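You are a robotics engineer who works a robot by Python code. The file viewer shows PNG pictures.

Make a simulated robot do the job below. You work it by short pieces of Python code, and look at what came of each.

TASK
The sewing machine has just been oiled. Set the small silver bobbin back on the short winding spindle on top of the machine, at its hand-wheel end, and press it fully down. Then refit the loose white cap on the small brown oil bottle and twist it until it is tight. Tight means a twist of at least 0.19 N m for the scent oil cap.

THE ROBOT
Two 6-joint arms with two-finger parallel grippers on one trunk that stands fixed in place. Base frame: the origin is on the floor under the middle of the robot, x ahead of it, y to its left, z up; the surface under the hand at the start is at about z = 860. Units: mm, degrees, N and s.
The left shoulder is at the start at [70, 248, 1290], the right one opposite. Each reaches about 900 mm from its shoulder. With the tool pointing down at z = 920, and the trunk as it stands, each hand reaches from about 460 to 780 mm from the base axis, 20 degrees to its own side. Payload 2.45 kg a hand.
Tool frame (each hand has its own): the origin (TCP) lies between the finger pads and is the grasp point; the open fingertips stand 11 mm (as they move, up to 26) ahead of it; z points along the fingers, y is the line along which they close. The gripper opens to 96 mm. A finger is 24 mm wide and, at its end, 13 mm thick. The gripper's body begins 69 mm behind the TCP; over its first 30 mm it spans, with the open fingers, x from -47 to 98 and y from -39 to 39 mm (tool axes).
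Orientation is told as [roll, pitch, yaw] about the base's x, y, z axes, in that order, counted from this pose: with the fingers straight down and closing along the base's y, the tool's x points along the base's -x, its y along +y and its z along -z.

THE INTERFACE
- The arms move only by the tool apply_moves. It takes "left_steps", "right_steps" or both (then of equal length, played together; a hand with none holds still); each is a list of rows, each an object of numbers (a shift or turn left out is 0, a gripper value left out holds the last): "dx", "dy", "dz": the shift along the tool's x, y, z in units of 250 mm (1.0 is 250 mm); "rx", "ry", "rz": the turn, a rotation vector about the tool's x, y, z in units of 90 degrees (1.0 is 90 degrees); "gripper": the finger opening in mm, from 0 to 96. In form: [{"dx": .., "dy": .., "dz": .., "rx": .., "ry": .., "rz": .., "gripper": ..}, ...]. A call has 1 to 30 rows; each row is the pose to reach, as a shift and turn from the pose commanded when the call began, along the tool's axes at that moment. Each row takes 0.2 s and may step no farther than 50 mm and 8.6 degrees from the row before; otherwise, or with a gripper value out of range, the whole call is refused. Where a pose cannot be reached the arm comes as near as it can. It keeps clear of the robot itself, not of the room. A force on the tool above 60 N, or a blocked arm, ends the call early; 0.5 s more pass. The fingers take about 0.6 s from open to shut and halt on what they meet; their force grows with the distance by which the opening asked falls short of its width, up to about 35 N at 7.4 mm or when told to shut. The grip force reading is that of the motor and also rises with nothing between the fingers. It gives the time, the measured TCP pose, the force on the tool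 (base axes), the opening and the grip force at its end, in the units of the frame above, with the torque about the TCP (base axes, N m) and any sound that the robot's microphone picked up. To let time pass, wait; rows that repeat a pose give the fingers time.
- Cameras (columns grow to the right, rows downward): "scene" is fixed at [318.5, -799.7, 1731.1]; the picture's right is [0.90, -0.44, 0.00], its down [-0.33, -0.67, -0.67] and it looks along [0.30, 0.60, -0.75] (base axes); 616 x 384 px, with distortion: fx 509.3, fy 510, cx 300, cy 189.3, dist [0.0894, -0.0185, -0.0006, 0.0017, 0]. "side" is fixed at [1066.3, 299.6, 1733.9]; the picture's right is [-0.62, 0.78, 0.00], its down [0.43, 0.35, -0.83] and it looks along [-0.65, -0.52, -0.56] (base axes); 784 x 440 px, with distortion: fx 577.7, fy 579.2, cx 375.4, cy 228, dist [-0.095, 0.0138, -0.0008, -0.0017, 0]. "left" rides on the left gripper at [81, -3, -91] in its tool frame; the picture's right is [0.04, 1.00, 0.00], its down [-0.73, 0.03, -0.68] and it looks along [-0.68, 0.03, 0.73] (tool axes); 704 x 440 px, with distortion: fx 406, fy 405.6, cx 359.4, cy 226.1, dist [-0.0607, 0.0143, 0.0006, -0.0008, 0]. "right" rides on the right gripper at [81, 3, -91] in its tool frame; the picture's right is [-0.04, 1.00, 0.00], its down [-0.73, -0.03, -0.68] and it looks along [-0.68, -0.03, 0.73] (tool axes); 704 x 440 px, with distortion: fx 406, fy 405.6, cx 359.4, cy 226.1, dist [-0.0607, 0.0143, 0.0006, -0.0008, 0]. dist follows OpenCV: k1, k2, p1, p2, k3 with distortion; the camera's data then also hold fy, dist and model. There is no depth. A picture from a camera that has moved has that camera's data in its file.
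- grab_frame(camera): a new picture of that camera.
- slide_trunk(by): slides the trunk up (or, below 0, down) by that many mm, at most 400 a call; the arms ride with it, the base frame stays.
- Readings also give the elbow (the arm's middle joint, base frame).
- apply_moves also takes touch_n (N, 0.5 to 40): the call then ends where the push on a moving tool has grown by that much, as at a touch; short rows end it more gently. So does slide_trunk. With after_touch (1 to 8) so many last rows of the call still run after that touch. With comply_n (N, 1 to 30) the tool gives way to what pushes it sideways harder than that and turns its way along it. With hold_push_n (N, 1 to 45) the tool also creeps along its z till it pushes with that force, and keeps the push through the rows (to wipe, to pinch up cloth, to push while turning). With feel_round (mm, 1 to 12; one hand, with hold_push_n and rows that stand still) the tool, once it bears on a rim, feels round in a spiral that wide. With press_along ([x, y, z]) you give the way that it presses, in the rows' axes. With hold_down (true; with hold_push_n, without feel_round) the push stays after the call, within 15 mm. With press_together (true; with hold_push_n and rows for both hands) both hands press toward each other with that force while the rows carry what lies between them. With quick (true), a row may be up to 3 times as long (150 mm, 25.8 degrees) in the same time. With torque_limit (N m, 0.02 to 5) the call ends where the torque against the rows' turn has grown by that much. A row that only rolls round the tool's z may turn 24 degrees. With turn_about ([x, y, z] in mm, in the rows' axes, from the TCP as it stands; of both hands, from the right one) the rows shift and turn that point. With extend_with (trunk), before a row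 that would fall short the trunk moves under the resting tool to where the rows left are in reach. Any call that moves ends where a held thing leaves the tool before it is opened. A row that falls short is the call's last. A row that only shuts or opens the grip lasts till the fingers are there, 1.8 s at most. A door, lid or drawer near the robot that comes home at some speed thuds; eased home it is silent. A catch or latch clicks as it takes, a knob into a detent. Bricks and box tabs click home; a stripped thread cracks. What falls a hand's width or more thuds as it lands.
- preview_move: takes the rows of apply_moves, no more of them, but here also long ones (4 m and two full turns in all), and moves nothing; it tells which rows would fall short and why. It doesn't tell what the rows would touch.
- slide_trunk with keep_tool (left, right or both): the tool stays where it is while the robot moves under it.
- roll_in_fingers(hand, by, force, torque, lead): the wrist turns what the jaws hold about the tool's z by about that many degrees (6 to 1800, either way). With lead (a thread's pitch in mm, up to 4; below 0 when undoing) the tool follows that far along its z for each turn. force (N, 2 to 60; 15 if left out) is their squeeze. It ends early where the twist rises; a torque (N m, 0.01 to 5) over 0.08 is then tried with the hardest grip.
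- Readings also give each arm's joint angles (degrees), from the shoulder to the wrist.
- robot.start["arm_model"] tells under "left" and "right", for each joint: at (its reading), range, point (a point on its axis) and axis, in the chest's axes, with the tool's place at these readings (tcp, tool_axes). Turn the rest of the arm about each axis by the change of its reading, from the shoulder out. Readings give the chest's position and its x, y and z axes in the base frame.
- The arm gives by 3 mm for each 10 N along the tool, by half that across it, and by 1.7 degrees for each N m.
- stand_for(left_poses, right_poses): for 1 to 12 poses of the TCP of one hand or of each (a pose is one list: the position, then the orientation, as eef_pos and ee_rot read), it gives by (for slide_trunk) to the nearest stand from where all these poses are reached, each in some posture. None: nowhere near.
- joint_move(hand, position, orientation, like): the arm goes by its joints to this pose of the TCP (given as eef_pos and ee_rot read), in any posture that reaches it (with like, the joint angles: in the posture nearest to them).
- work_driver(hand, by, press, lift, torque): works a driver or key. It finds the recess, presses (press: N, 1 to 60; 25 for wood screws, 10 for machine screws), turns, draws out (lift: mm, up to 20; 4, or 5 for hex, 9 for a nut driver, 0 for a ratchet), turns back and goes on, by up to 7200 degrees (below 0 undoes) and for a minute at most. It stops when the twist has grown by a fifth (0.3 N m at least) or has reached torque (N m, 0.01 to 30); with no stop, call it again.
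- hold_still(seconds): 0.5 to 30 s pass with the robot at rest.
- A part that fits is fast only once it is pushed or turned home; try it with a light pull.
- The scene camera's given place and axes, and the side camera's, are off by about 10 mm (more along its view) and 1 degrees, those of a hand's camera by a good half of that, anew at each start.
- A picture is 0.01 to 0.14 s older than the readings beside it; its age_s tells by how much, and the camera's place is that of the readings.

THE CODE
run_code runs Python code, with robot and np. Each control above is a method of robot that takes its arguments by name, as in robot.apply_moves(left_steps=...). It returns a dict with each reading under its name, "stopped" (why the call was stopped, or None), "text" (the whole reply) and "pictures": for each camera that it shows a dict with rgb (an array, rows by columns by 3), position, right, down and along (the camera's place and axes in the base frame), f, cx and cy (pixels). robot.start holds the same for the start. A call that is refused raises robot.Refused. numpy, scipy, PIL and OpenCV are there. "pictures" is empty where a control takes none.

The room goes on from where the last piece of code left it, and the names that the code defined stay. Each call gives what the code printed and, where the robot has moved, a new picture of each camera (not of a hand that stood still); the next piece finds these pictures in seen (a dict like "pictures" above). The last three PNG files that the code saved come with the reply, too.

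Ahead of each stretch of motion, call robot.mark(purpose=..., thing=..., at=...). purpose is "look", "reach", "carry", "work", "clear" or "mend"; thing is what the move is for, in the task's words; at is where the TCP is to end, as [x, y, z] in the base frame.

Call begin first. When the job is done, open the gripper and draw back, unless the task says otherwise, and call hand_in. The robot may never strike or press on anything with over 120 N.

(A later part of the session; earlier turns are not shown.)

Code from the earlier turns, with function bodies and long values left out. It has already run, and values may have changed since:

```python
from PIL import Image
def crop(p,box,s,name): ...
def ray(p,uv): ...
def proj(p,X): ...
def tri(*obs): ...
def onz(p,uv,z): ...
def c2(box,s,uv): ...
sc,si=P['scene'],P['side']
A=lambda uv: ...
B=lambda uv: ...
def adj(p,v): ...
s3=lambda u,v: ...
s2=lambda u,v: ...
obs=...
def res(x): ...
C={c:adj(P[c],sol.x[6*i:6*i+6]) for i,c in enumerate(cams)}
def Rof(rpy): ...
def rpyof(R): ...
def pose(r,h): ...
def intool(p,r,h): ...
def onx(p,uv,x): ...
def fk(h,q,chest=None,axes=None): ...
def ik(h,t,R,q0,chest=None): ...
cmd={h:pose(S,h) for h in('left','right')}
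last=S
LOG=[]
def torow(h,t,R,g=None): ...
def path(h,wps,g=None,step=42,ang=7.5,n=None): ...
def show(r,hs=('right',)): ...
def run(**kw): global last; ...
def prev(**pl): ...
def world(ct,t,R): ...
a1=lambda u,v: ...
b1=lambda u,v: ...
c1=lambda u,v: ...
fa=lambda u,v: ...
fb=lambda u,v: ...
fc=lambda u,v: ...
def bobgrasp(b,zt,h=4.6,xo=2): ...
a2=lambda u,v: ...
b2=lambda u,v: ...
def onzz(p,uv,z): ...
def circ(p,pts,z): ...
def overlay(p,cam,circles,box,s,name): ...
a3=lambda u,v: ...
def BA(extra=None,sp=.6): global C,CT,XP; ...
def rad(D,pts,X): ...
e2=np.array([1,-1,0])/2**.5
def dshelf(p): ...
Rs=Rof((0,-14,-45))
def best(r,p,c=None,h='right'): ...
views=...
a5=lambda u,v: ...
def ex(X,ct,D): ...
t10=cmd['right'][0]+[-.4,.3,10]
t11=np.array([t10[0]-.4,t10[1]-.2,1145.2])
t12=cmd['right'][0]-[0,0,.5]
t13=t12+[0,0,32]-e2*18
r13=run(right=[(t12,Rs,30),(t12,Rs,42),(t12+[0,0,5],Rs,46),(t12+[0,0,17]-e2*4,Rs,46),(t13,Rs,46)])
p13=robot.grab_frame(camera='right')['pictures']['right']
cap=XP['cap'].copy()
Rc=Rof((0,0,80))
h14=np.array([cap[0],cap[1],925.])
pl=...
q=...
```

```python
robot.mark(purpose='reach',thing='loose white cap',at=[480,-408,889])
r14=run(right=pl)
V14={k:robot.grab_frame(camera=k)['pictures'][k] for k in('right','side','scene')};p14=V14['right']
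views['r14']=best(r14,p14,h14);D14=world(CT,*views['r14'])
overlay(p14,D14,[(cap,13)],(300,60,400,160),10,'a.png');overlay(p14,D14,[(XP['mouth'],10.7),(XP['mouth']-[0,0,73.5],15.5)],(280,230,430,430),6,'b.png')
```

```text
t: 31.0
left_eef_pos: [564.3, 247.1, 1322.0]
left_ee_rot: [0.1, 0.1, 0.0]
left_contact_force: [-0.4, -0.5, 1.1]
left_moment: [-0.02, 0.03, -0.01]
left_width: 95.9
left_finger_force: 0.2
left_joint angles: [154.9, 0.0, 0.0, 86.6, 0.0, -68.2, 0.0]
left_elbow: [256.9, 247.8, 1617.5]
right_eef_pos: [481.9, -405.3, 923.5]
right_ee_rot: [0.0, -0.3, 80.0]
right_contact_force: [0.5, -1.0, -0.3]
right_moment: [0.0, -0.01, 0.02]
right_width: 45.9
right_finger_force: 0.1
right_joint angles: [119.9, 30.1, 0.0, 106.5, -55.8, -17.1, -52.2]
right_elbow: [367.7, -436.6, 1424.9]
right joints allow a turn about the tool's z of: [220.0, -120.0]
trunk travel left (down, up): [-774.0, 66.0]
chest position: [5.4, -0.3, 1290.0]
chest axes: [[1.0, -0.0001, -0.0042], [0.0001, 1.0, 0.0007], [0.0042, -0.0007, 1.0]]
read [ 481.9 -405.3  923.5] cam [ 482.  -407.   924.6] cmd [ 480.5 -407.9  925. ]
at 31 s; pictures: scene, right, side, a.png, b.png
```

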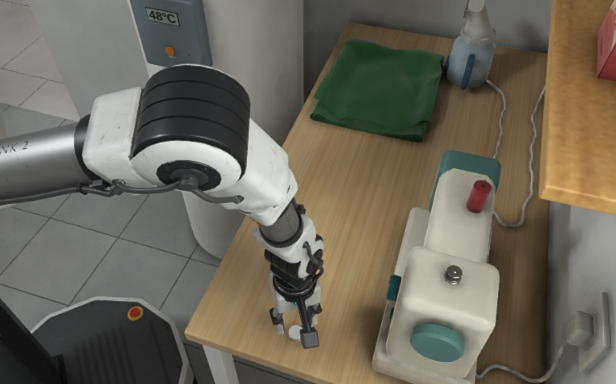

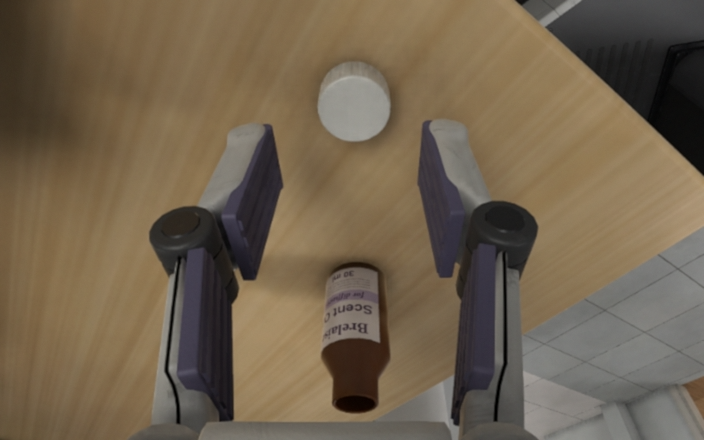

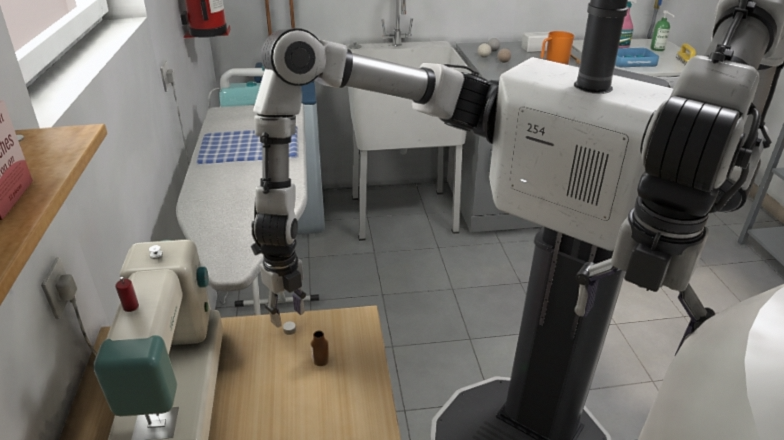

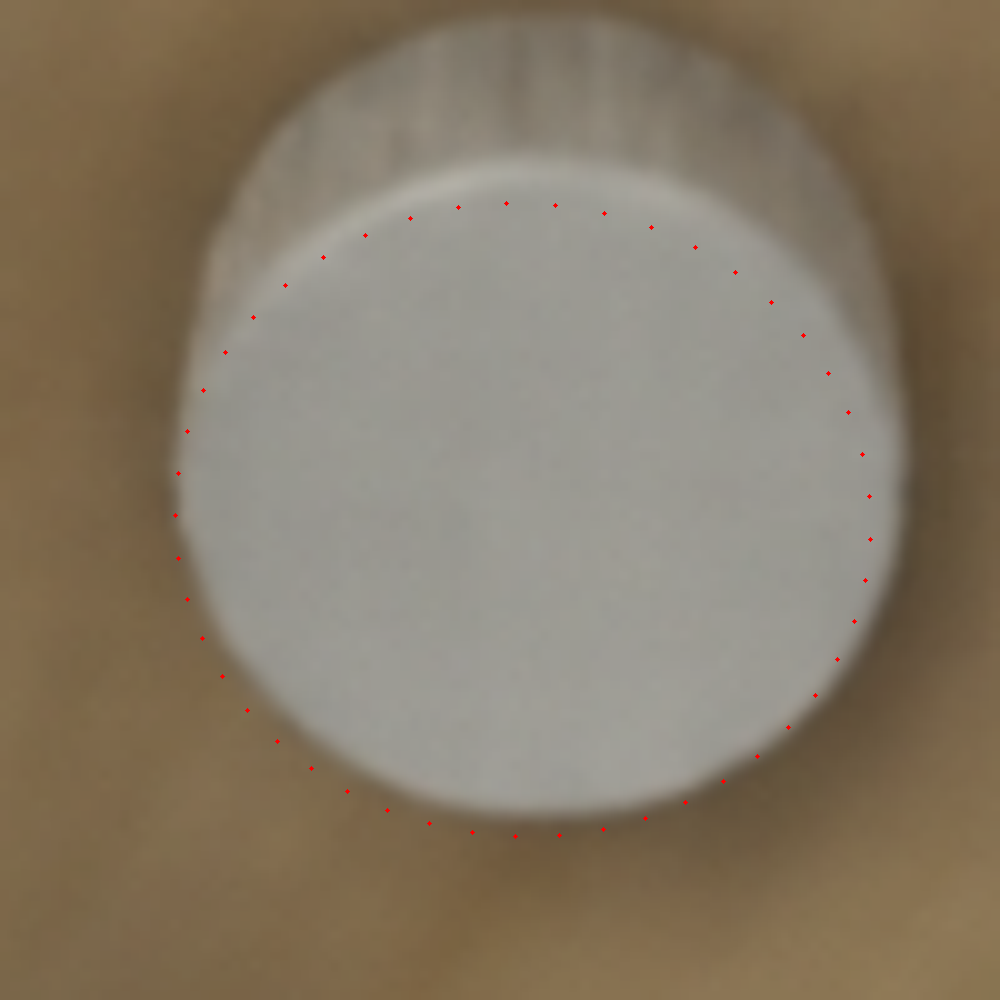

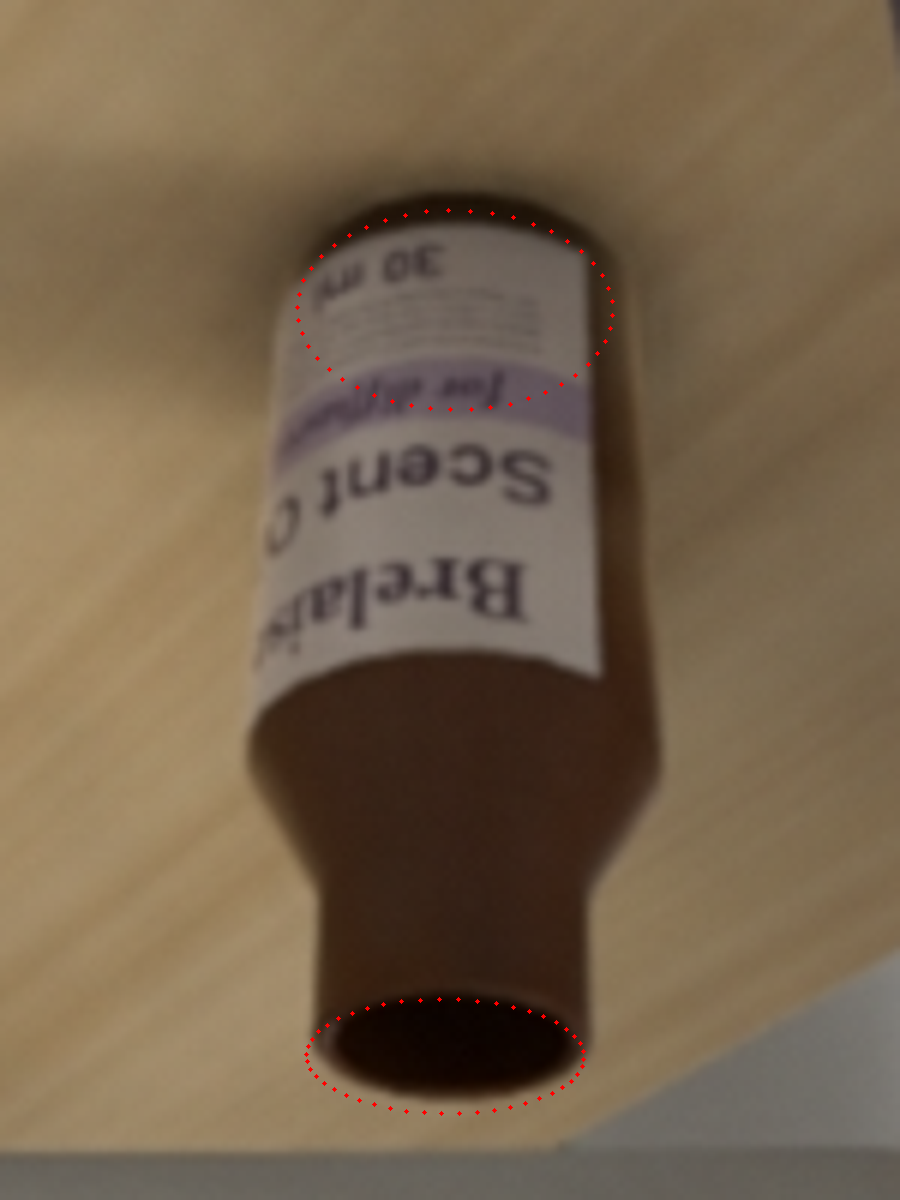

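```python
a14=lambda u,v:c2((300,60),10,(u,v));b14=lambda u,v:c2((280,230),6,(u,v))
ct14=[a14(*p) for p in[(177,490),(215,625),(310,740),(430,803),(550,818),(680,800),(800,715),(875,600),(903,480),(865,360),(770,245),(660,180),(540,160),(410,187),(290,255),(205,370)]]
cb14=[a14(*p) for p in[(215,230),(280,125),(380,50),(480,15),(600,14),(720,55),(810,135),(865,220)]]
cc=circ(D14,ct14,873.3);print(cc);obs['cap']['r14']=proj(D14,cc[0]);obs['mouth']['r14']=b14(452,1049)
s=BA(ex)
t,R=C['r14']['pose'];cap=XP['cap'].copy();rcap=rad(C['r14'],ct14,cap);print(t,R.T@(cap-t),rcap)
for dz in(11,12,13,14,15,16):print(dz,rad(C['r14'],cb14,cap-[0,0,dz]))
m=XP['mouth']
def onaxis(p,uv,m):
    o,d=ray(p,uv);k=(m[:2]-o[:2])@d[:2]/(d[:2]@d[:2]);X=o+k*d;return round(np.linalg.norm(X[:2]-m[:2]),1),round(X[2],1)
for uv in[(248,755),(662,765),(319,895),(588,900),(312,1040),(592,1045)]:print(onaxis(C['r14'],b14(*uv),m))
for z in(858,860,862):print(z,rad(C['r14'],[b14(460,192)],np.r_[m[:2],z]))
```

```text
(array([ 479.73928192, -408.84943347,  873.3       ]), np.float64(13.347724252897722), np.float64(0.11346183329401875))
cost 21.44378250664296 
 [[-4.27  4.56  1.63  0.09  0.77  0.53]
 [ 4.09  4.07  4.1   0.   -0.48 -0.07]
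 [-7.45  2.79  2.48  0.2  -0.17 -0.84]] 
sd hand [0.4  0.28 0.76 0.1  0.14 0.11] pad [11.8 11.6 42.5  0.4  1.9 13.2 13.2 46.9  0.  10.6 24.9 25.5]
mouth [ 502.7 -295.   933.8] [0.4 0.6 0.8]
cap [ 480.2 -408.4  872.9] [0.4 0.5 0.9]
bob [ 573.2 -303.6  871.5] [0.5 0.7 1.1]
tc [ 300.5 -310.6  857.2] [1.2 1.4 1.7]
disk [ 665.3 -537.2 1113.3] [0.6 0.7 1. ]
pin [ 774.9 -448.4 1171. ] [1.1 0.7 0.9]
shelf [ 669.7 -594.  1356. ] [1.5 1.8 1.5]
cl1 [770.2 112.4 870. ] [ 9.6 13.  18.2]
cl2 [977.7 -88.8 868. ] [ 9.   5.  10.8]
btn [ 613.3 -492.9  974.2] [0.6 0.8 1. ]
mark [ 611.3 -476.4 1054.9] [0.6 0.9 1. ]
[ 481.84202238 -406.66324716  924.52509008] [ 2.3171031   1.29847278 51.6544271 ] 13.411213441782762
11 14.372032012053749
12 14.10577298112123
13 13.845839454142332
14 13.592480887061498
15 13.345947877148845
16 13.106491347079515
(np.float64(17.4), np.float64(909.9))
(np.float64(17.3), np.float64(910.4))
(np.float64(10.9), np.float64(921.7))
(np.float64(10.8), np.float64(921.9))
(np.float64(10.8), np.float64(933.5))
(np.float64(10.8), np.float64(933.7))
858 14.347202832945078
860 16.58913264172365
862 18.831115130309907
at 31 s; pictures: none, as the robot has not moved
```

```python
t15=cmd['right'][0]+[-1.0,-1.1,-36.4]
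robot.mark(purpose='reach',thing='loose white cap',at=t15.round().tolist())
pl=path('right',[(t15,Rc)],g=36,n=5)+[(t15,Rc,31),(t15,Rc,0)]
r15=run(right=pl)
p15=robot.grab_frame(camera='right')['pictures']['right'];views['r15']=best(r15,p15,t15);D15=world(CT,*views['r15'])
overlay(p15,D15,[(cap,rcap)],(290,90,410,220),9,'a.png')
```

```text
t: 33.5
left_eef_pos: [563.8, 247.0, 1322.3]
left_ee_rot: [0.0, 0.1, 0.0]
left_contact_force: [-0.5, 0.0, 0.8]
left_mean force: [0.02, 0.12, 0.19]
left_moment: [0.04, -0.01, 0.0]
left_width: 95.9
left_finger_force: 0.0
left_joint angles: [154.9, 0.0, 0.0, 86.6, 0.0, -68.2, 0.0]
left_elbow: [256.9, 247.8, 1617.5]
right_eef_pos: [479.9, -408.2, 887.1]
right_ee_rot: [0.3, -0.2, 80.0]
right_contact_force: [0.4, -0.1, 0.9]
right_mean force: [0.0, 0.19, 0.14]
right_moment: [0.01, -0.02, -0.01]
right_width: 27.3
right_finger_force: 35.3
right_joint angles: [113.8, 28.6, 0.0, 103.4, -54.7, -13.5, -52.5]
right_elbow: [383.6, -431.2, 1396.7]
right joints allow a turn about the tool's z of: [220.0, -120.0]
trunk travel left (down, up): [-774.0, 66.0]
chest position: [5.0, -0.4, 1290.0]
chest axes: [[1.0, 0.0, -0.0039], [0.0, 1.0, 0.0009], [0.0039, -0.0009, 1.0]]
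read [ 479.9 -408.2  887.1] cam [ 478.7 -409.2  888.2] cmd [ 479.5 -409.   888.6]
at 34 s; pictures: scene, right, side, a.png
```

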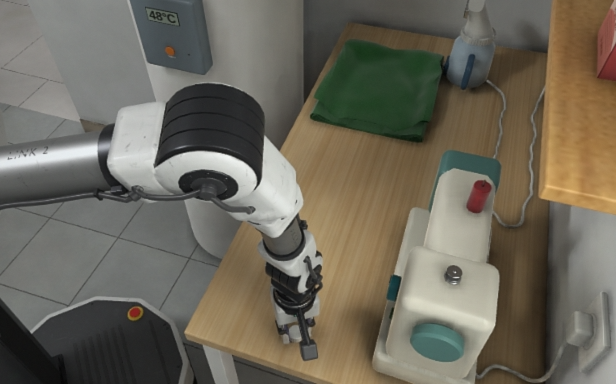

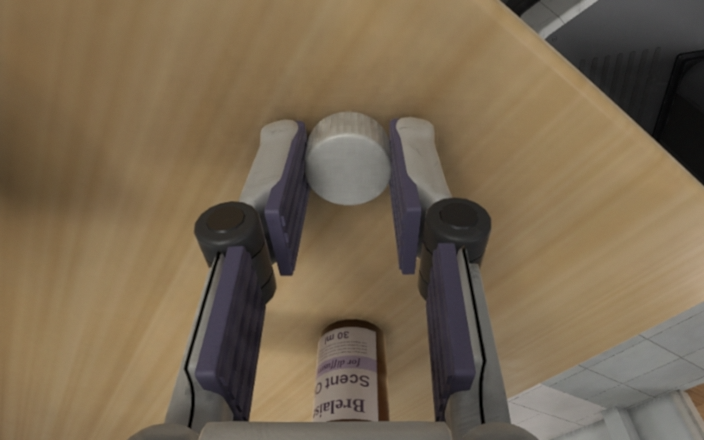

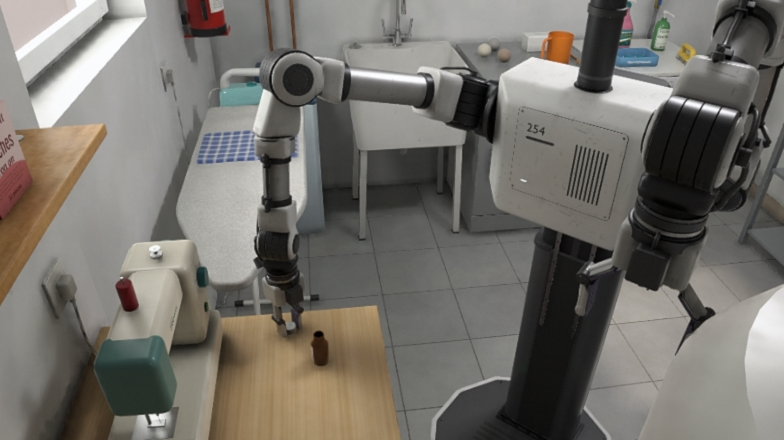

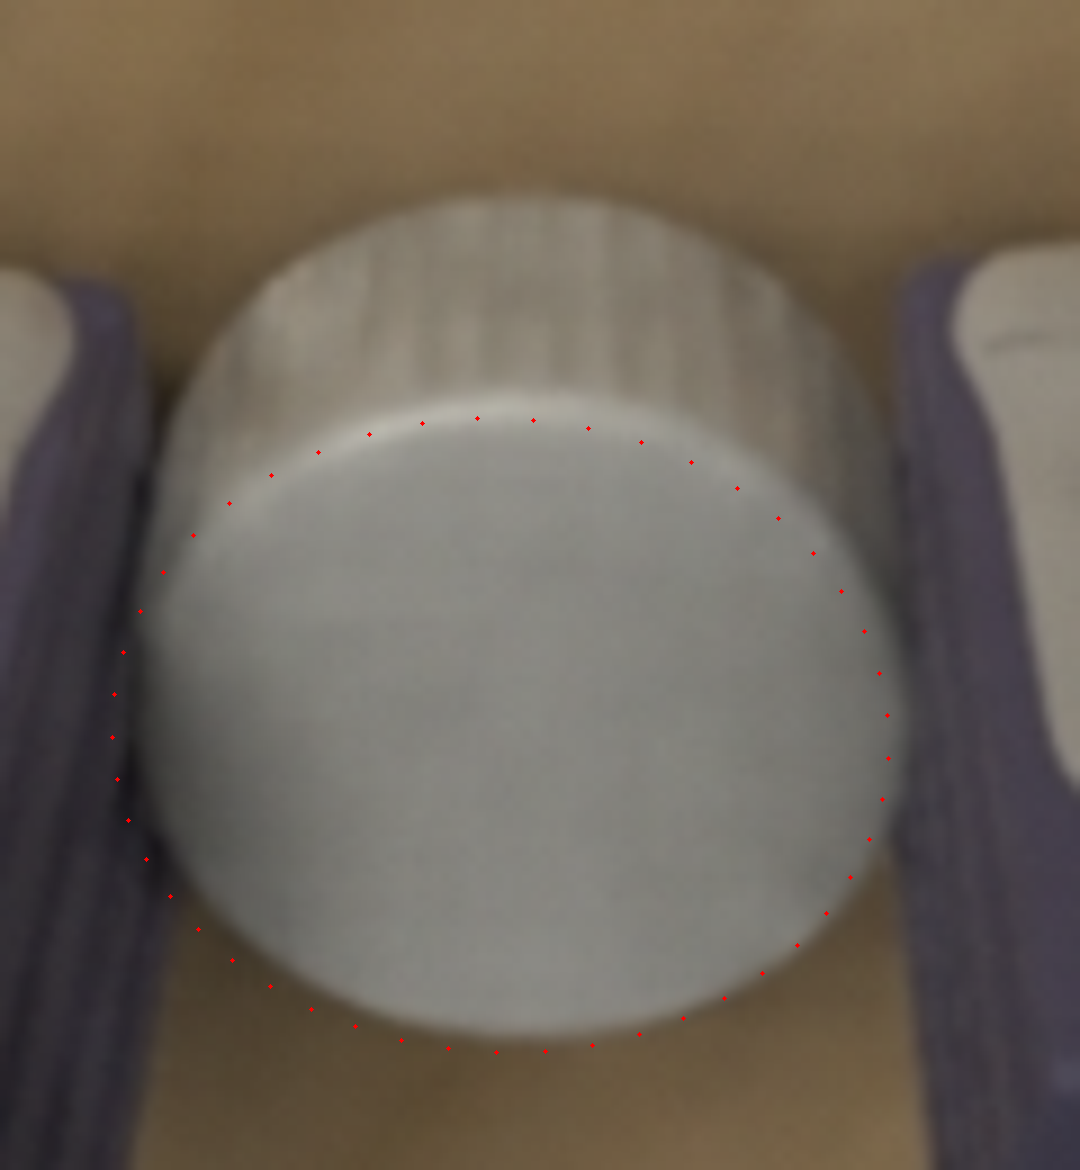

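```python
a15=lambda u,v:c2((290,90),9,(u,v))
ct15=[a15(*p) for p in[(132,720),(160,840),(250,948),(380,1017),(520,1038),(670,1015),(800,935),(880,830),(903,715),(870,590),(770,478),(650,418),(520,400),(380,422),(250,490),(160,600)]]
cb15=[a15(*p) for p in[(185,390),(270,285),(390,215),(520,192),(650,208),(770,272),(860,380)]]
for z in(14,15,16,17):print(circ(CT,ct15,z))
for z in(28,29,30,31):print(circ(CT,cb15,z))
Rb=Rof((0,0,165));t0=cmd['right'][0];m=XP['mouth'].copy()
h16=np.array([m[0],m[1],984.])
pl=path('right',[(t0+[0,2,35],Rof((0,0,88))),(np.array([485,-385,975.]),Rof((0,0,115))),(np.array([494,-340,994.]),Rof((0,0,142))),(h16,Rb)],step=35,ang=7.8)
for t,R,_ in pl:print(t.round(0),rpyof(R).round(0))
prev(right=pl)
robot.mark(purpose='carry',thing='loose white cap',at=[503,-295,955])
r16=run(right=pl)
V16={k:robot.grab_frame(camera=k)['pictures'][k] for k in('right','side','scene')};p16=V16['right']
views['r16']=best(r16,p16,h16);D16=world(CT,*views['r16'])
overlay(p16,D16,[(m,10.8),(m-[0,0,24],17.3)],(290,20,410,160),9,'a.png')
```

```text
(array([ 0.98179908, -0.16518313, 14.        ]), np.float64(13.187445694971425), np.float64(0.1127027100970821))
(array([ 0.27391224, -0.22326199, 15.        ]), np.float64(13.316077960069862), np.float64(0.1138020287377363))
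(array([-0.4339746 , -0.28134084, 16.        ]), np.float64(13.444710225346194), np.float64(0.11490134737838836))
(array([-1.14186143, -0.3394197 , 17.        ]), np.float64(13.573342490199963), np.float64(0.11600066601904314))
(array([ 0.76023421, -0.06866203, 28.        ]), np.float64(13.517320408434395), np.float64(0.07802185053580783))
(array([ 0.1354988 , -0.11893433, 29.        ]), np.float64(13.633328512025653), np.float64(0.07869144809481671))
(array([-0.48923658, -0.16920662, 30.        ]), np.float64(13.749336592042443), np.float64(0.07936104565382927))
(array([-1.11397189, -0.2194789 , 31.        ]), np.float64(13.86534462121583), np.float64(0.08003064321285107))
[ 479. -408.  902.] [ 0.  0. 83.]
[ 480. -407.  920.] [ 0.  0. 87.]
[ 480. -405.  938.] [ 0.  0. 92.]
[ 481. -402.  952.] [ 0.  0. 98.]
[ 482. -397.  963.] [  0.   0. 105.]
[ 484. -389.  972.] [  0.   0. 112.]
[ 486. -380.  979.] [  0.   0. 119.]
[ 489. -368.  986.] [  0.   0. 126.]
[ 491. -356.  991.] [  0.   0. 133.]
[ 493. -343.  994.] [  0.   0. 140.]
[ 496. -330.  994.] [  0.   0. 147.]
[ 498. -319.  992.] [  0.   0. 153.]
[ 500. -309.  989.] [  0.   0. 158.]
[ 502. -301.  986.] [  0.   0. 162.]
[ 503. -295.  984.] [  0.   0. 165.]
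every row is in reach
t: 37.7
left_eef_pos: [564.3, 247.7, 1321.9]
left_ee_rot: [0.0, 0.1, 0.0]
left_contact_force: [-0.2, 0.6, 0.0]
left_moment: [-0.04, -0.04, -0.02]
left_width: 95.9
left_finger_force: 0.1
left_joint angles: [154.9, 0.0, 0.0, 86.6, 0.0, -68.2, 0.0]
left_elbow: [256.9, 247.8, 1617.5]
right_eef_pos: [503.7, -294.4, 983.9]
right_ee_rot: [0.0, 0.1, 164.9]
right_contact_force: [1.0, 0.2, -0.2]
right_moment: [0.02, -0.02, -0.04]
right_width: 27.3
right_finger_force: 35.0
right_joint angles: [126.4, 9.1, 0.0, 111.6, -21.1, -15.2, -151.7]
right_elbow: [385.1, -306.5, 1486.5]
right joints allow a turn about the tool's z of: [320.0, -20.0]
trunk travel left (down, up): [-774.0, 66.0]
chest position: [5.2, 0.2, 1290.0]
chest axes: [[1.0, 0.0, -0.004], [0.0, 1.0, 0.0004], [0.004, -0.0004, 1.0]]
read [ 503.7 -294.4  983.9] cam [ 503.5 -295.5  983.9] cmd [ 502.7 -295.   984. ]
at 38 s; pictures: scene, right, side, a.png
```

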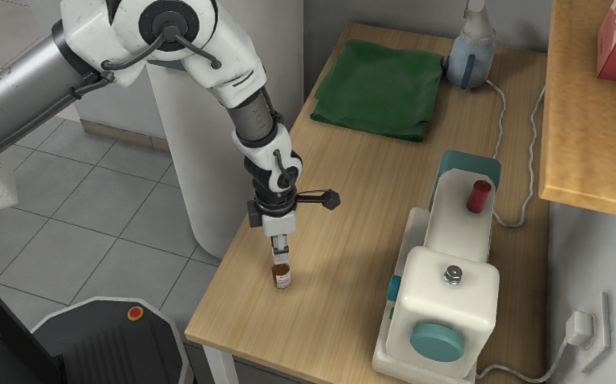

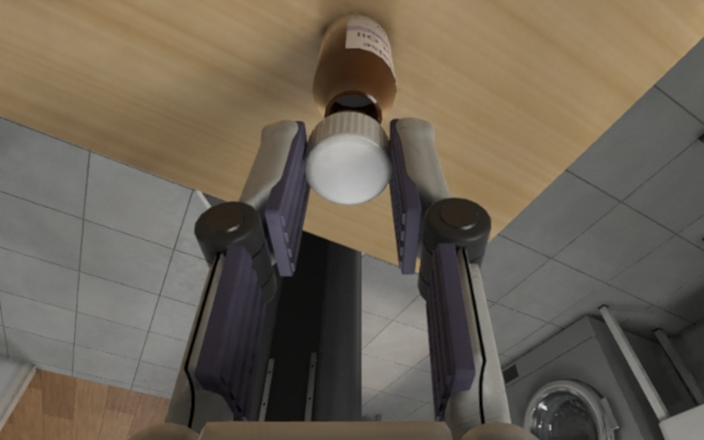

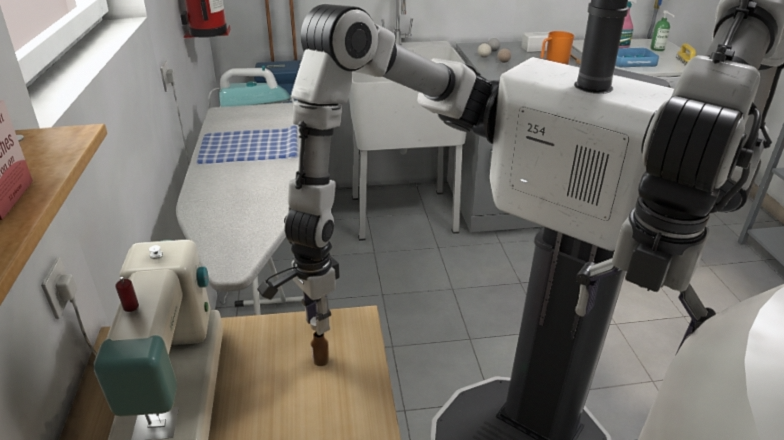

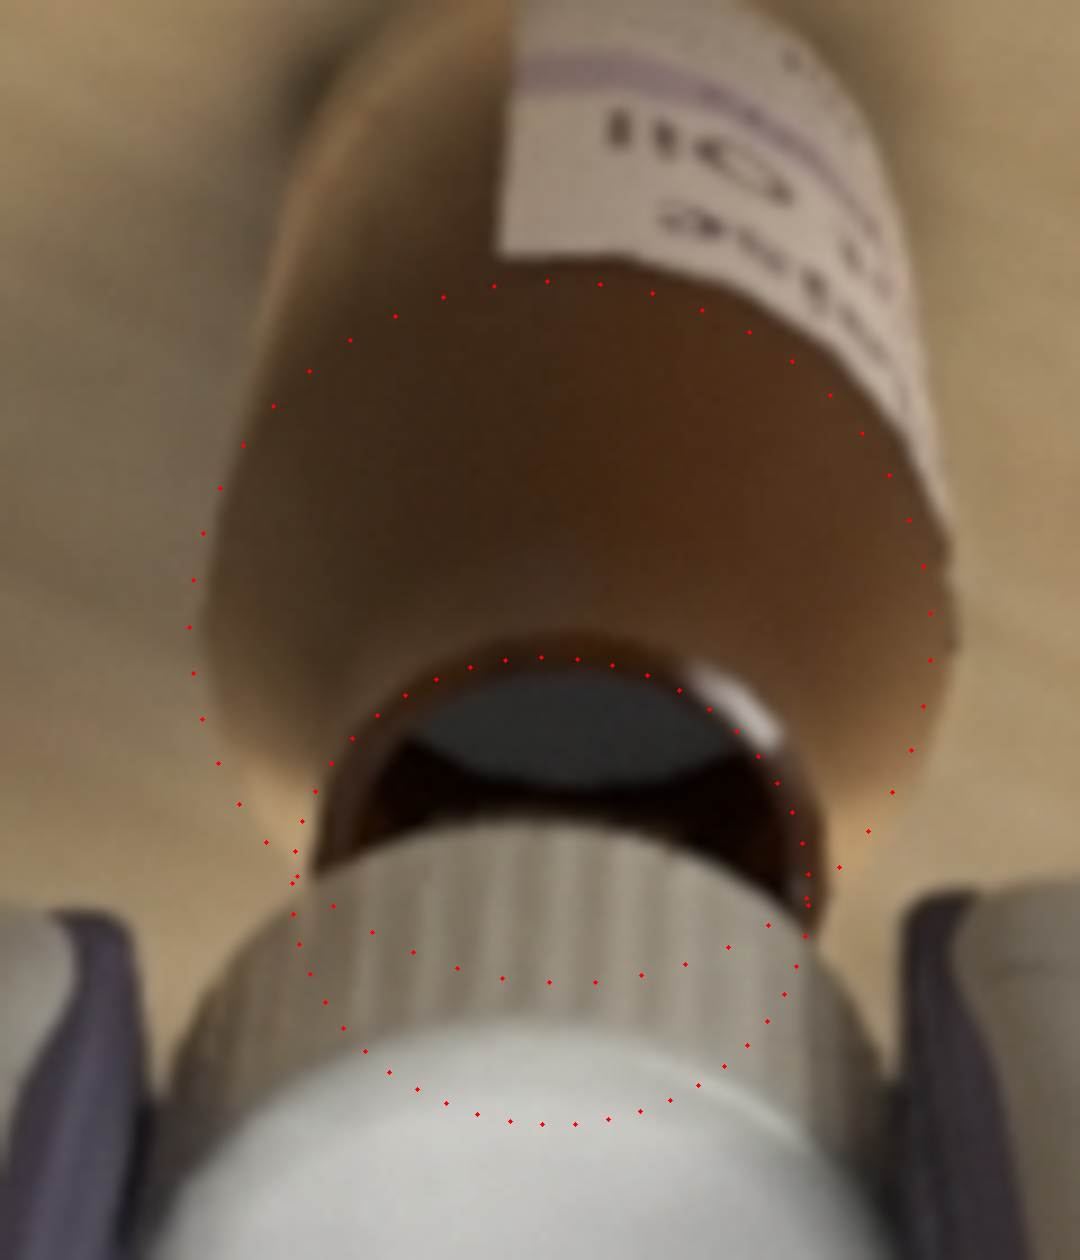

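```python
a16=lambda u,v:c2((290,20),9,(u,v))
mo16=[a16(*p) for p in[(313,870),(323,800),(375,716),(460,655),(570,632),(690,658),(775,725),(820,810),(830,880)]]
cc=circ(D16,mo16,m[2]);print(cc);obs['mouth']['r16']=proj(D16,cc[0])
s=BA(ex);t,R=C['r16']['pose'];m=XP['mouth'].copy();d=m-(t+R@[0,-.15,29.3]);print(t,d,R.T@(m-t),rad(C['r16'],mo16,m))
for z in(48,49,50,51,52):print(circ(CT,mo16,z))
def labang(cam,uv,m,r=17.4):
    o,d=ray(cam,uv);a=d[:2]@d[:2];f=o[:2]-m[:2];b=2*f@d[:2];c=f@f-r*r
    k=(-b-np.sqrt(b*b-4*a*c))/(2*a);X=o+k*d;return round(float(np.degrees(np.arctan2(X[1]-m[1],X[0]-m[0]))),1),round(float(X[2]),1)
print('label edges',labang(C['r16'],a16(498,258),m),labang(C['r14'],b14(603,680),m))
```

```text
(array([ 503.51643199, -296.19091147,  933.82309946]), np.float64(10.733584025356503), np.float64(0.043362781259355755))
cost 22.35694926480022 
 [[-3.98  5.19  1.3   0.04  0.78  0.51]
 [ 3.88  3.77  3.47 -0.03 -0.5  -0.08]
 [-7.66  2.83  2.8   0.23 -0.17 -0.82]] 
sd hand [0.37 0.27 0.72 0.1  0.14 0.11] pad [11.7 11.6 42.4  0.3  1.8 13.1 13.1 46.6  0.  10.6 24.9 25.5]
mouth [ 502.9 -295.6  933.4] [0.3 0.4 0.7]
cap [ 480.4 -408.7  872.8] [0.4 0.5 0.9]
bob [ 573.4 -304.   871.2] [0.5 0.7 1. ]
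tc [ 300.9 -310.9  857. ] [1.2 1.3 1.7]
disk [ 665.4 -537.3 1113.2] [0.6 0.7 1. ]
pin [ 774.9 -448.7 1170.9] [1.1 0.7 0.9]
shelf [ 669.6 -594.  1355.9] [1.5 1.8 1.5]
cl1 [770.9 112.6 868.6] [ 9.6 13.  18.2]
cl2 [978.  -89.2 867.4] [ 9.   5.  10.8]
btn [ 613.4 -493.2  974. ] [0.6 0.7 1. ]
mark [ 611.4 -476.6 1054.8] [0.6 0.9 1. ]
[ 503.04402456 -294.55074503  984.14125502] [ -0.24339876  -1.16122317 -21.41076846] [ 0.0347083   1.03872237 50.71061472] 10.777881996730569
(array([ 1.51442747,  1.1645271 , 48.        ]), np.float64(10.543507057012667), np.float64(0.04342321795670866))
(array([ 0.98709592,  1.13025354, 49.        ]), np.float64(10.62091956652531), np.float64(0.04374203980726284))
(array([ 0.45976437,  1.09597997, 50.        ]), np.float64(10.69833207594752), np.float64(0.04406086165781539))
(array([-0.0675672 ,  1.06170641, 51.        ]), np.float64(10.775744595326188), np.float64(0.04437968350836953))
(array([-0.59489874,  1.02743284, 52.        ]), np.float64(10.853157103981925), np.float64(0.044698505358923245))
label edges (-5.2, 908.8) (-144.8, 908.8)
at 38 s; pictures: none, as the robot has not moved
```

```python
t17=cmd['right'][0]+[-.2,-1.0,0]
robot.mark(purpose='carry',thing='loose white cap',at=[503,-296,954])
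r17=run(right=[(t17-[0,0,z],Rb,None) for z in(5,10,15,19,22,24.5,27,29,31,33,35)],touch_n=3)
V17={k:robot.grab_frame(camera=k)['pictures'][k] for k in('right','side','scene')};p17=V17['right']
D17=world(CT,*best(r17,p17));overlay(p17,D17,[(m-[0,0,12],10.8),(m-[0,0,24],17.3)],(290,20,410,210),7,'a.png')
```

```text
t: 40.3
left_eef_pos: [564.4, 247.8, 1321.8]
left_ee_rot: [0.0, 0.1, 0.0]
left_contact_force: [0.5, 1.0, 0.1]
left_moment: [-0.02, 0.02, -0.01]
left_width: 95.9
left_finger_force: 0.1
left_joint angles: [154.9, 0.0, 0.0, 86.6, 0.0, -68.2, 0.0]
left_elbow: [256.9, 247.8, 1617.5]
right_eef_pos: [503.3, -296.9, 953.4]
right_ee_rot: [-0.1, 0.0, 164.9]
right_contact_force: [0.2, 0.5, -0.3]
right_moment: [0.04, 0.02, 0.01]
right_width: 27.3
right_finger_force: 34.9
right_joint angles: [121.9, 9.1, 0.0, 109.7, -22.8, -12.6, -150.3]
right_elbow: [398.7, -309.1, 1457.2]
right joints allow a turn about the tool's z of: [320.0, -20.0]
trunk travel left (down, up): [-774.0, 66.0]
chest position: [5.5, -0.6, 1288.8]
chest axes: [[1.0, 0.0, -0.0042], [0.0, 1.0, 0.0003], [0.0042, -0.0003, 1.0]]
stopped in row 11 (right hand): the force on the tool changed by as much as was asked; the commanded pose now lies on the row's line, as far along as the tool got
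read [ 503.3 -296.9  953.4] cam [ 503.5 -297.7  953.7] cmd None
at 40 s; pictures: scene, right, side, a.png
```

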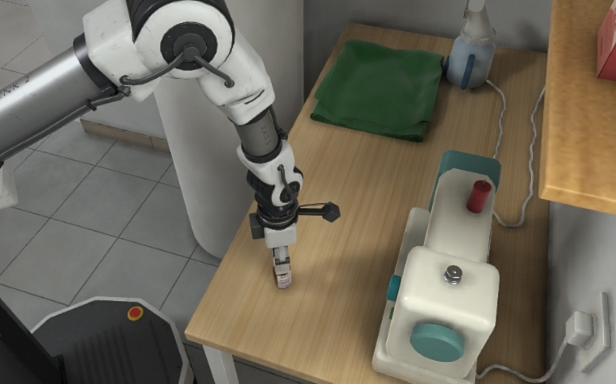

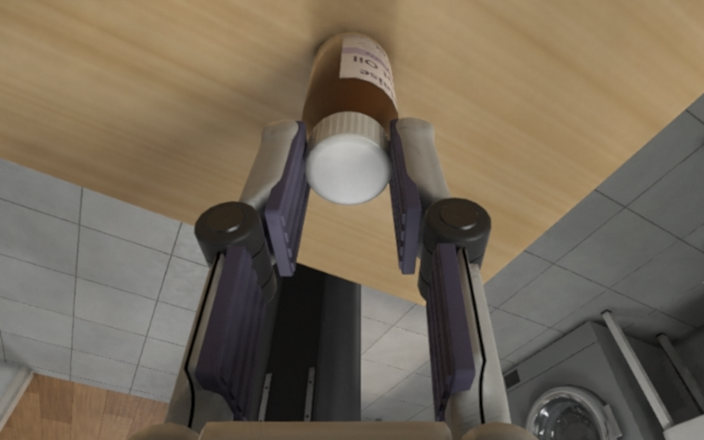

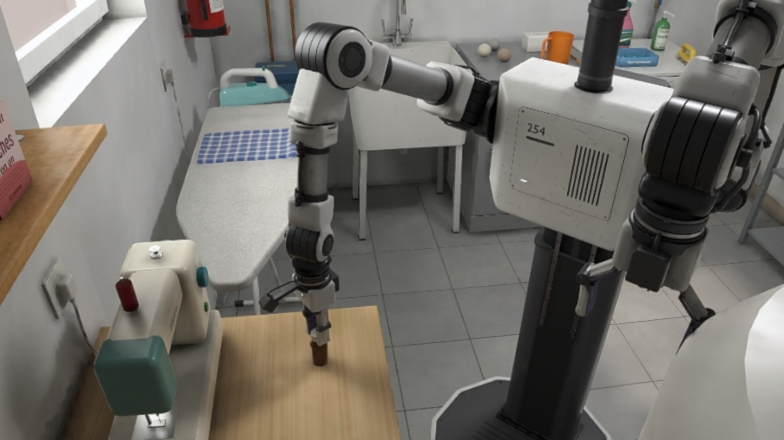

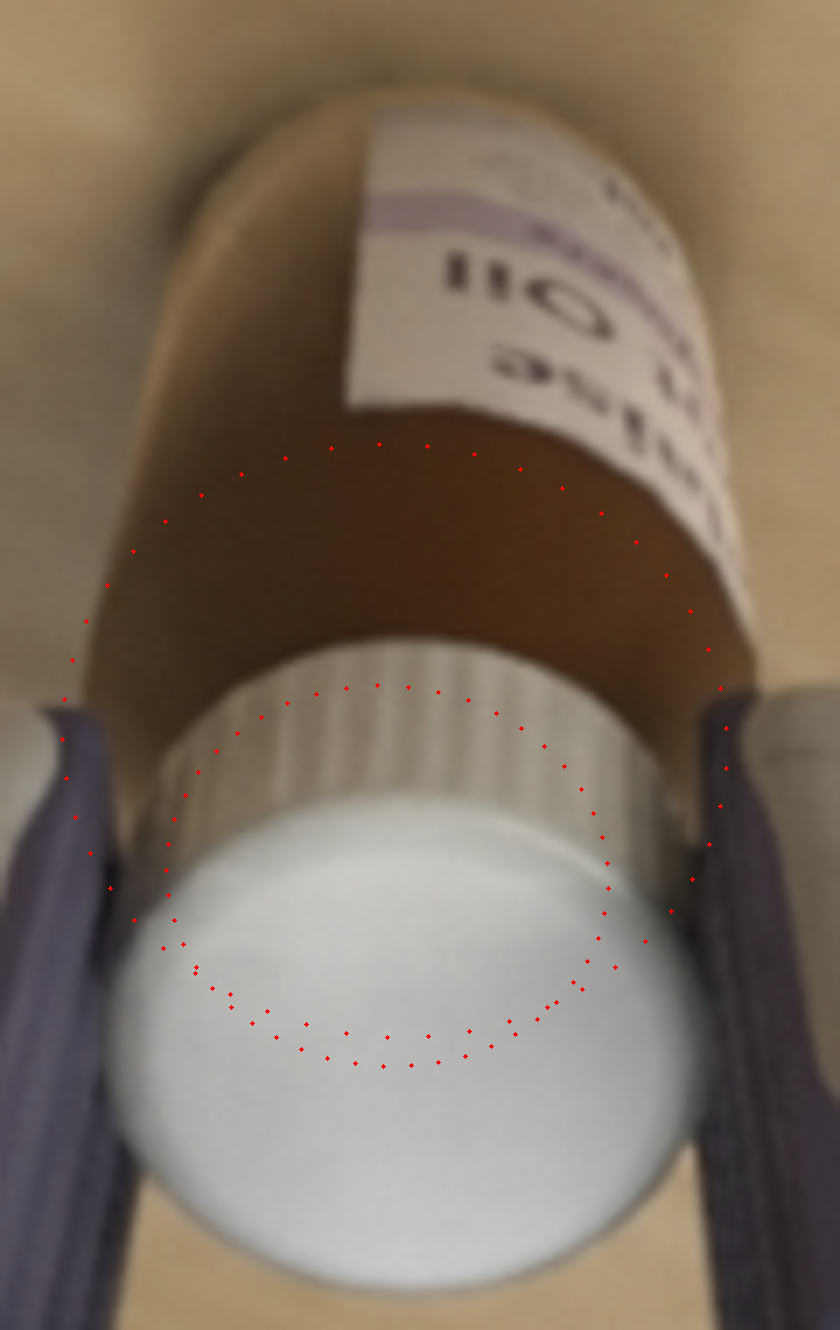

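```python
def turn(angs,**kw):
    global last
    r=robot.apply_moves(right_steps=[dict(rz=float(a)/90) for a in angs],**kw)
    cmd['right']=pose(r,'right');last=r;LOG.append(r)
    print('\n'.join(l for l in r['text'].split('\n') if not l.startswith('left')));return r
def look(r):
    V={k:robot.grab_frame(camera=k)['pictures'][k] for k in('right','side','scene')}
    crop(V['right'],(290,20,410,210),6,'a.png')
    ims=[np.array(Image.fromarray(p['rgb']).crop(b).resize((400,500),Image.BICUBIC)) for p,b in((sc,(262,245,302,295)),(V['scene'],(262,245,302,295)),(si,(300,320,340,370)),(V['side'],(300,320,340,370)))]
    Image.fromarray(np.hstack(ims)).save('b.png');return V
robot.mark(purpose='work',thing='loose white cap',at=[503,-297,952])
r18=turn([2,8,20]+list(range(35,171,15))+[178],hold_push_n=20,torque_limit=.1)
V18=look(r18)
```

```text
t: 43.7
right_eef_pos: [504.3, -295.5, 951.5]
right_ee_rot: [-0.1, -0.4, -13.0]
right_contact_force: [0.9, -2.4, 19.8]
right_moment: [-0.02, -0.06, -0.02]
right_width: 27.3
right_finger_force: 34.6
right_joint angles: [121.3, 8.9, 0.0, 109.3, -23.5, -12.0, 28.2]
right_elbow: [403.7, -305.9, 1456.9]
right joints allow a turn about the tool's z of: [140.0, -200.0]
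trunk travel left (down, up): [-774.0, 66.0]
chest position: [2.2, 1.0, 1289.1]
chest axes: [[1.0, 0.0, -0.0023], [0.0, 1.0, -0.0005], [0.0023, 0.0005, 1.0]]
at 44 s; pictures: scene, right, side, a.png, b.png
```

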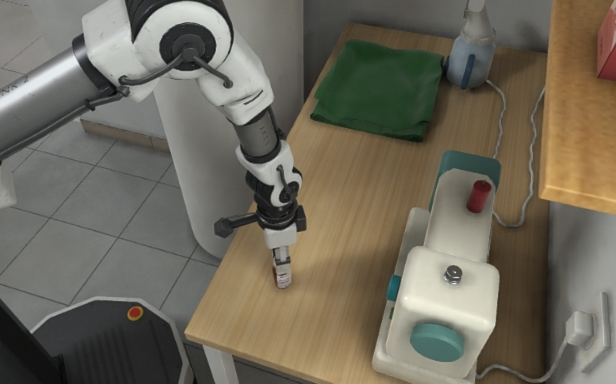

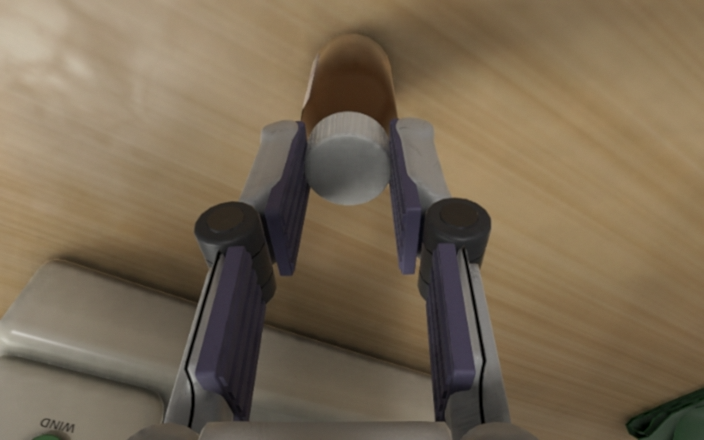

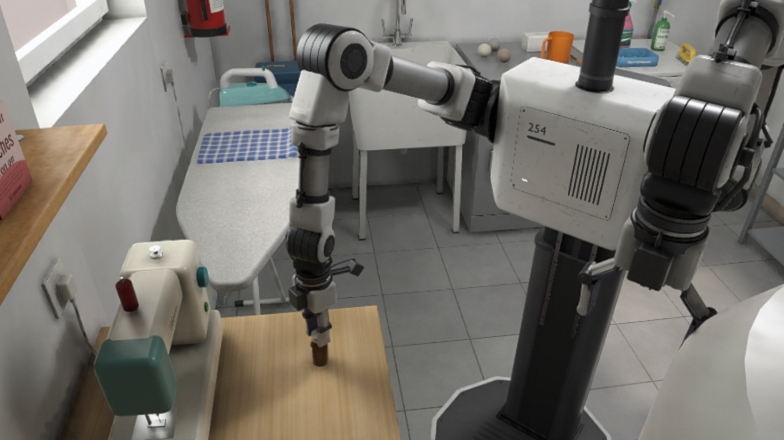

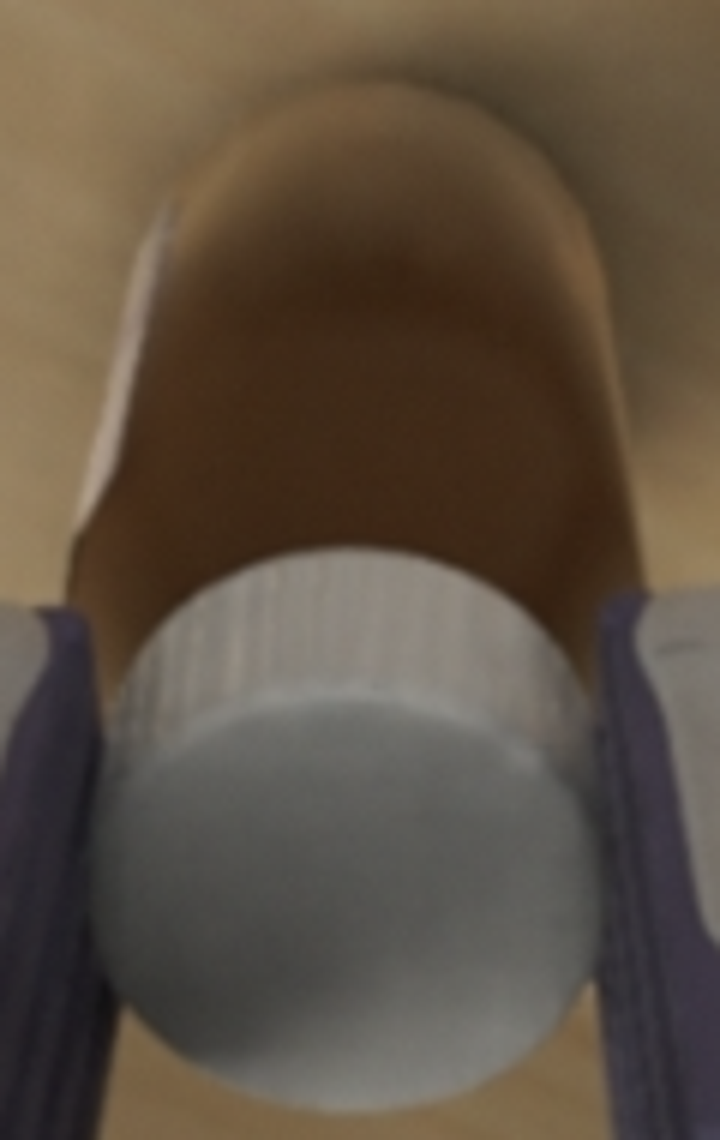

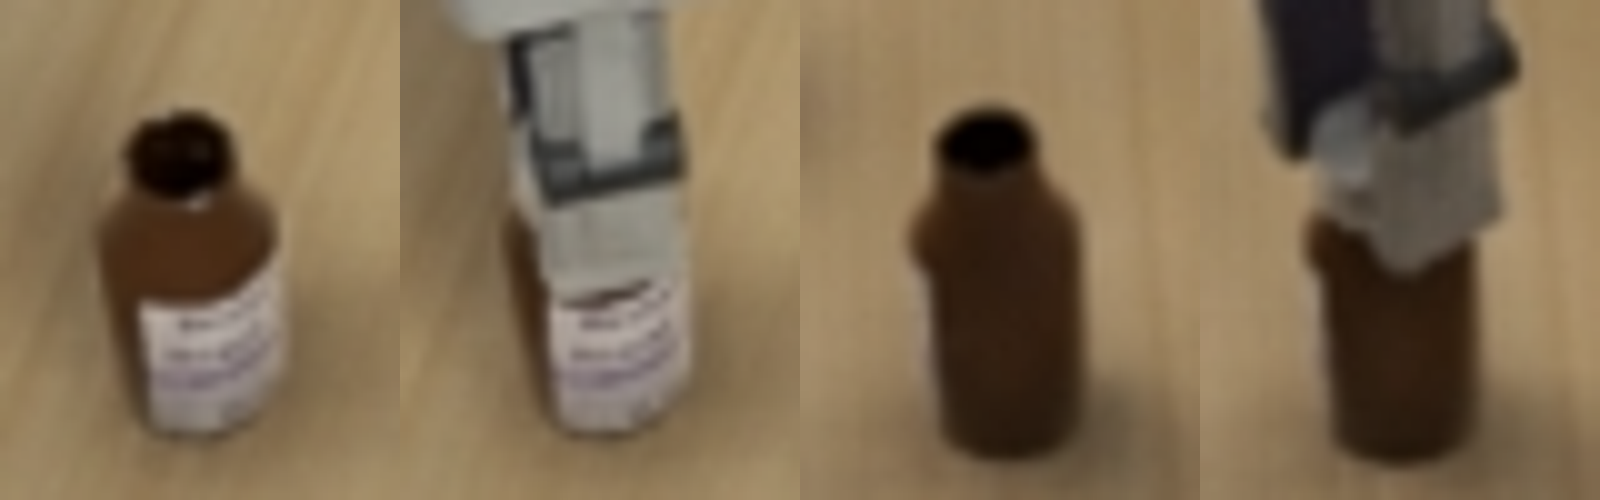

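```python
robot.mark(purpose='work',thing='loose white cap',at=[504,-296,950])
r19=turn([5,14,24,34,44,54,63,71,78,85,92,99,106,113,120,127,134],hold_push_n=30,torque_limit=.11)
V19=look(r19)
```

```text
t: 46.2
right_eef_pos: [505.0, -296.3, 950.6]
right_ee_rot: [0.1, -0.1, -88.1]
right_contact_force: [-0.5, -1.0, 3.5]
right_moment: [-0.01, 0.0, -0.01]
right_width: 27.3
right_finger_force: 34.9
right_joint angles: [121.5, 9.0, 0.0, 109.2, -22.9, -12.5, 102.8]
right_elbow: [403.7, -307.6, 1458.8]
right joints allow a turn about the tool's z of: [70.0, -270.0]
trunk travel left (down, up): [-774.0, 66.0]
chest position: [6.0, -0.0, 1289.4]
chest axes: [[1.0, 0.0003, -0.0048], [-0.0003, 1.0, 0.0002], [0.0048, -0.0002, 1.0]]
stopped in row 11 (right hand): the torque grew by the amount asked; the commanded pose is now the measured one
at 46 s; pictures: scene, right, left, side, a.png, b.png
```

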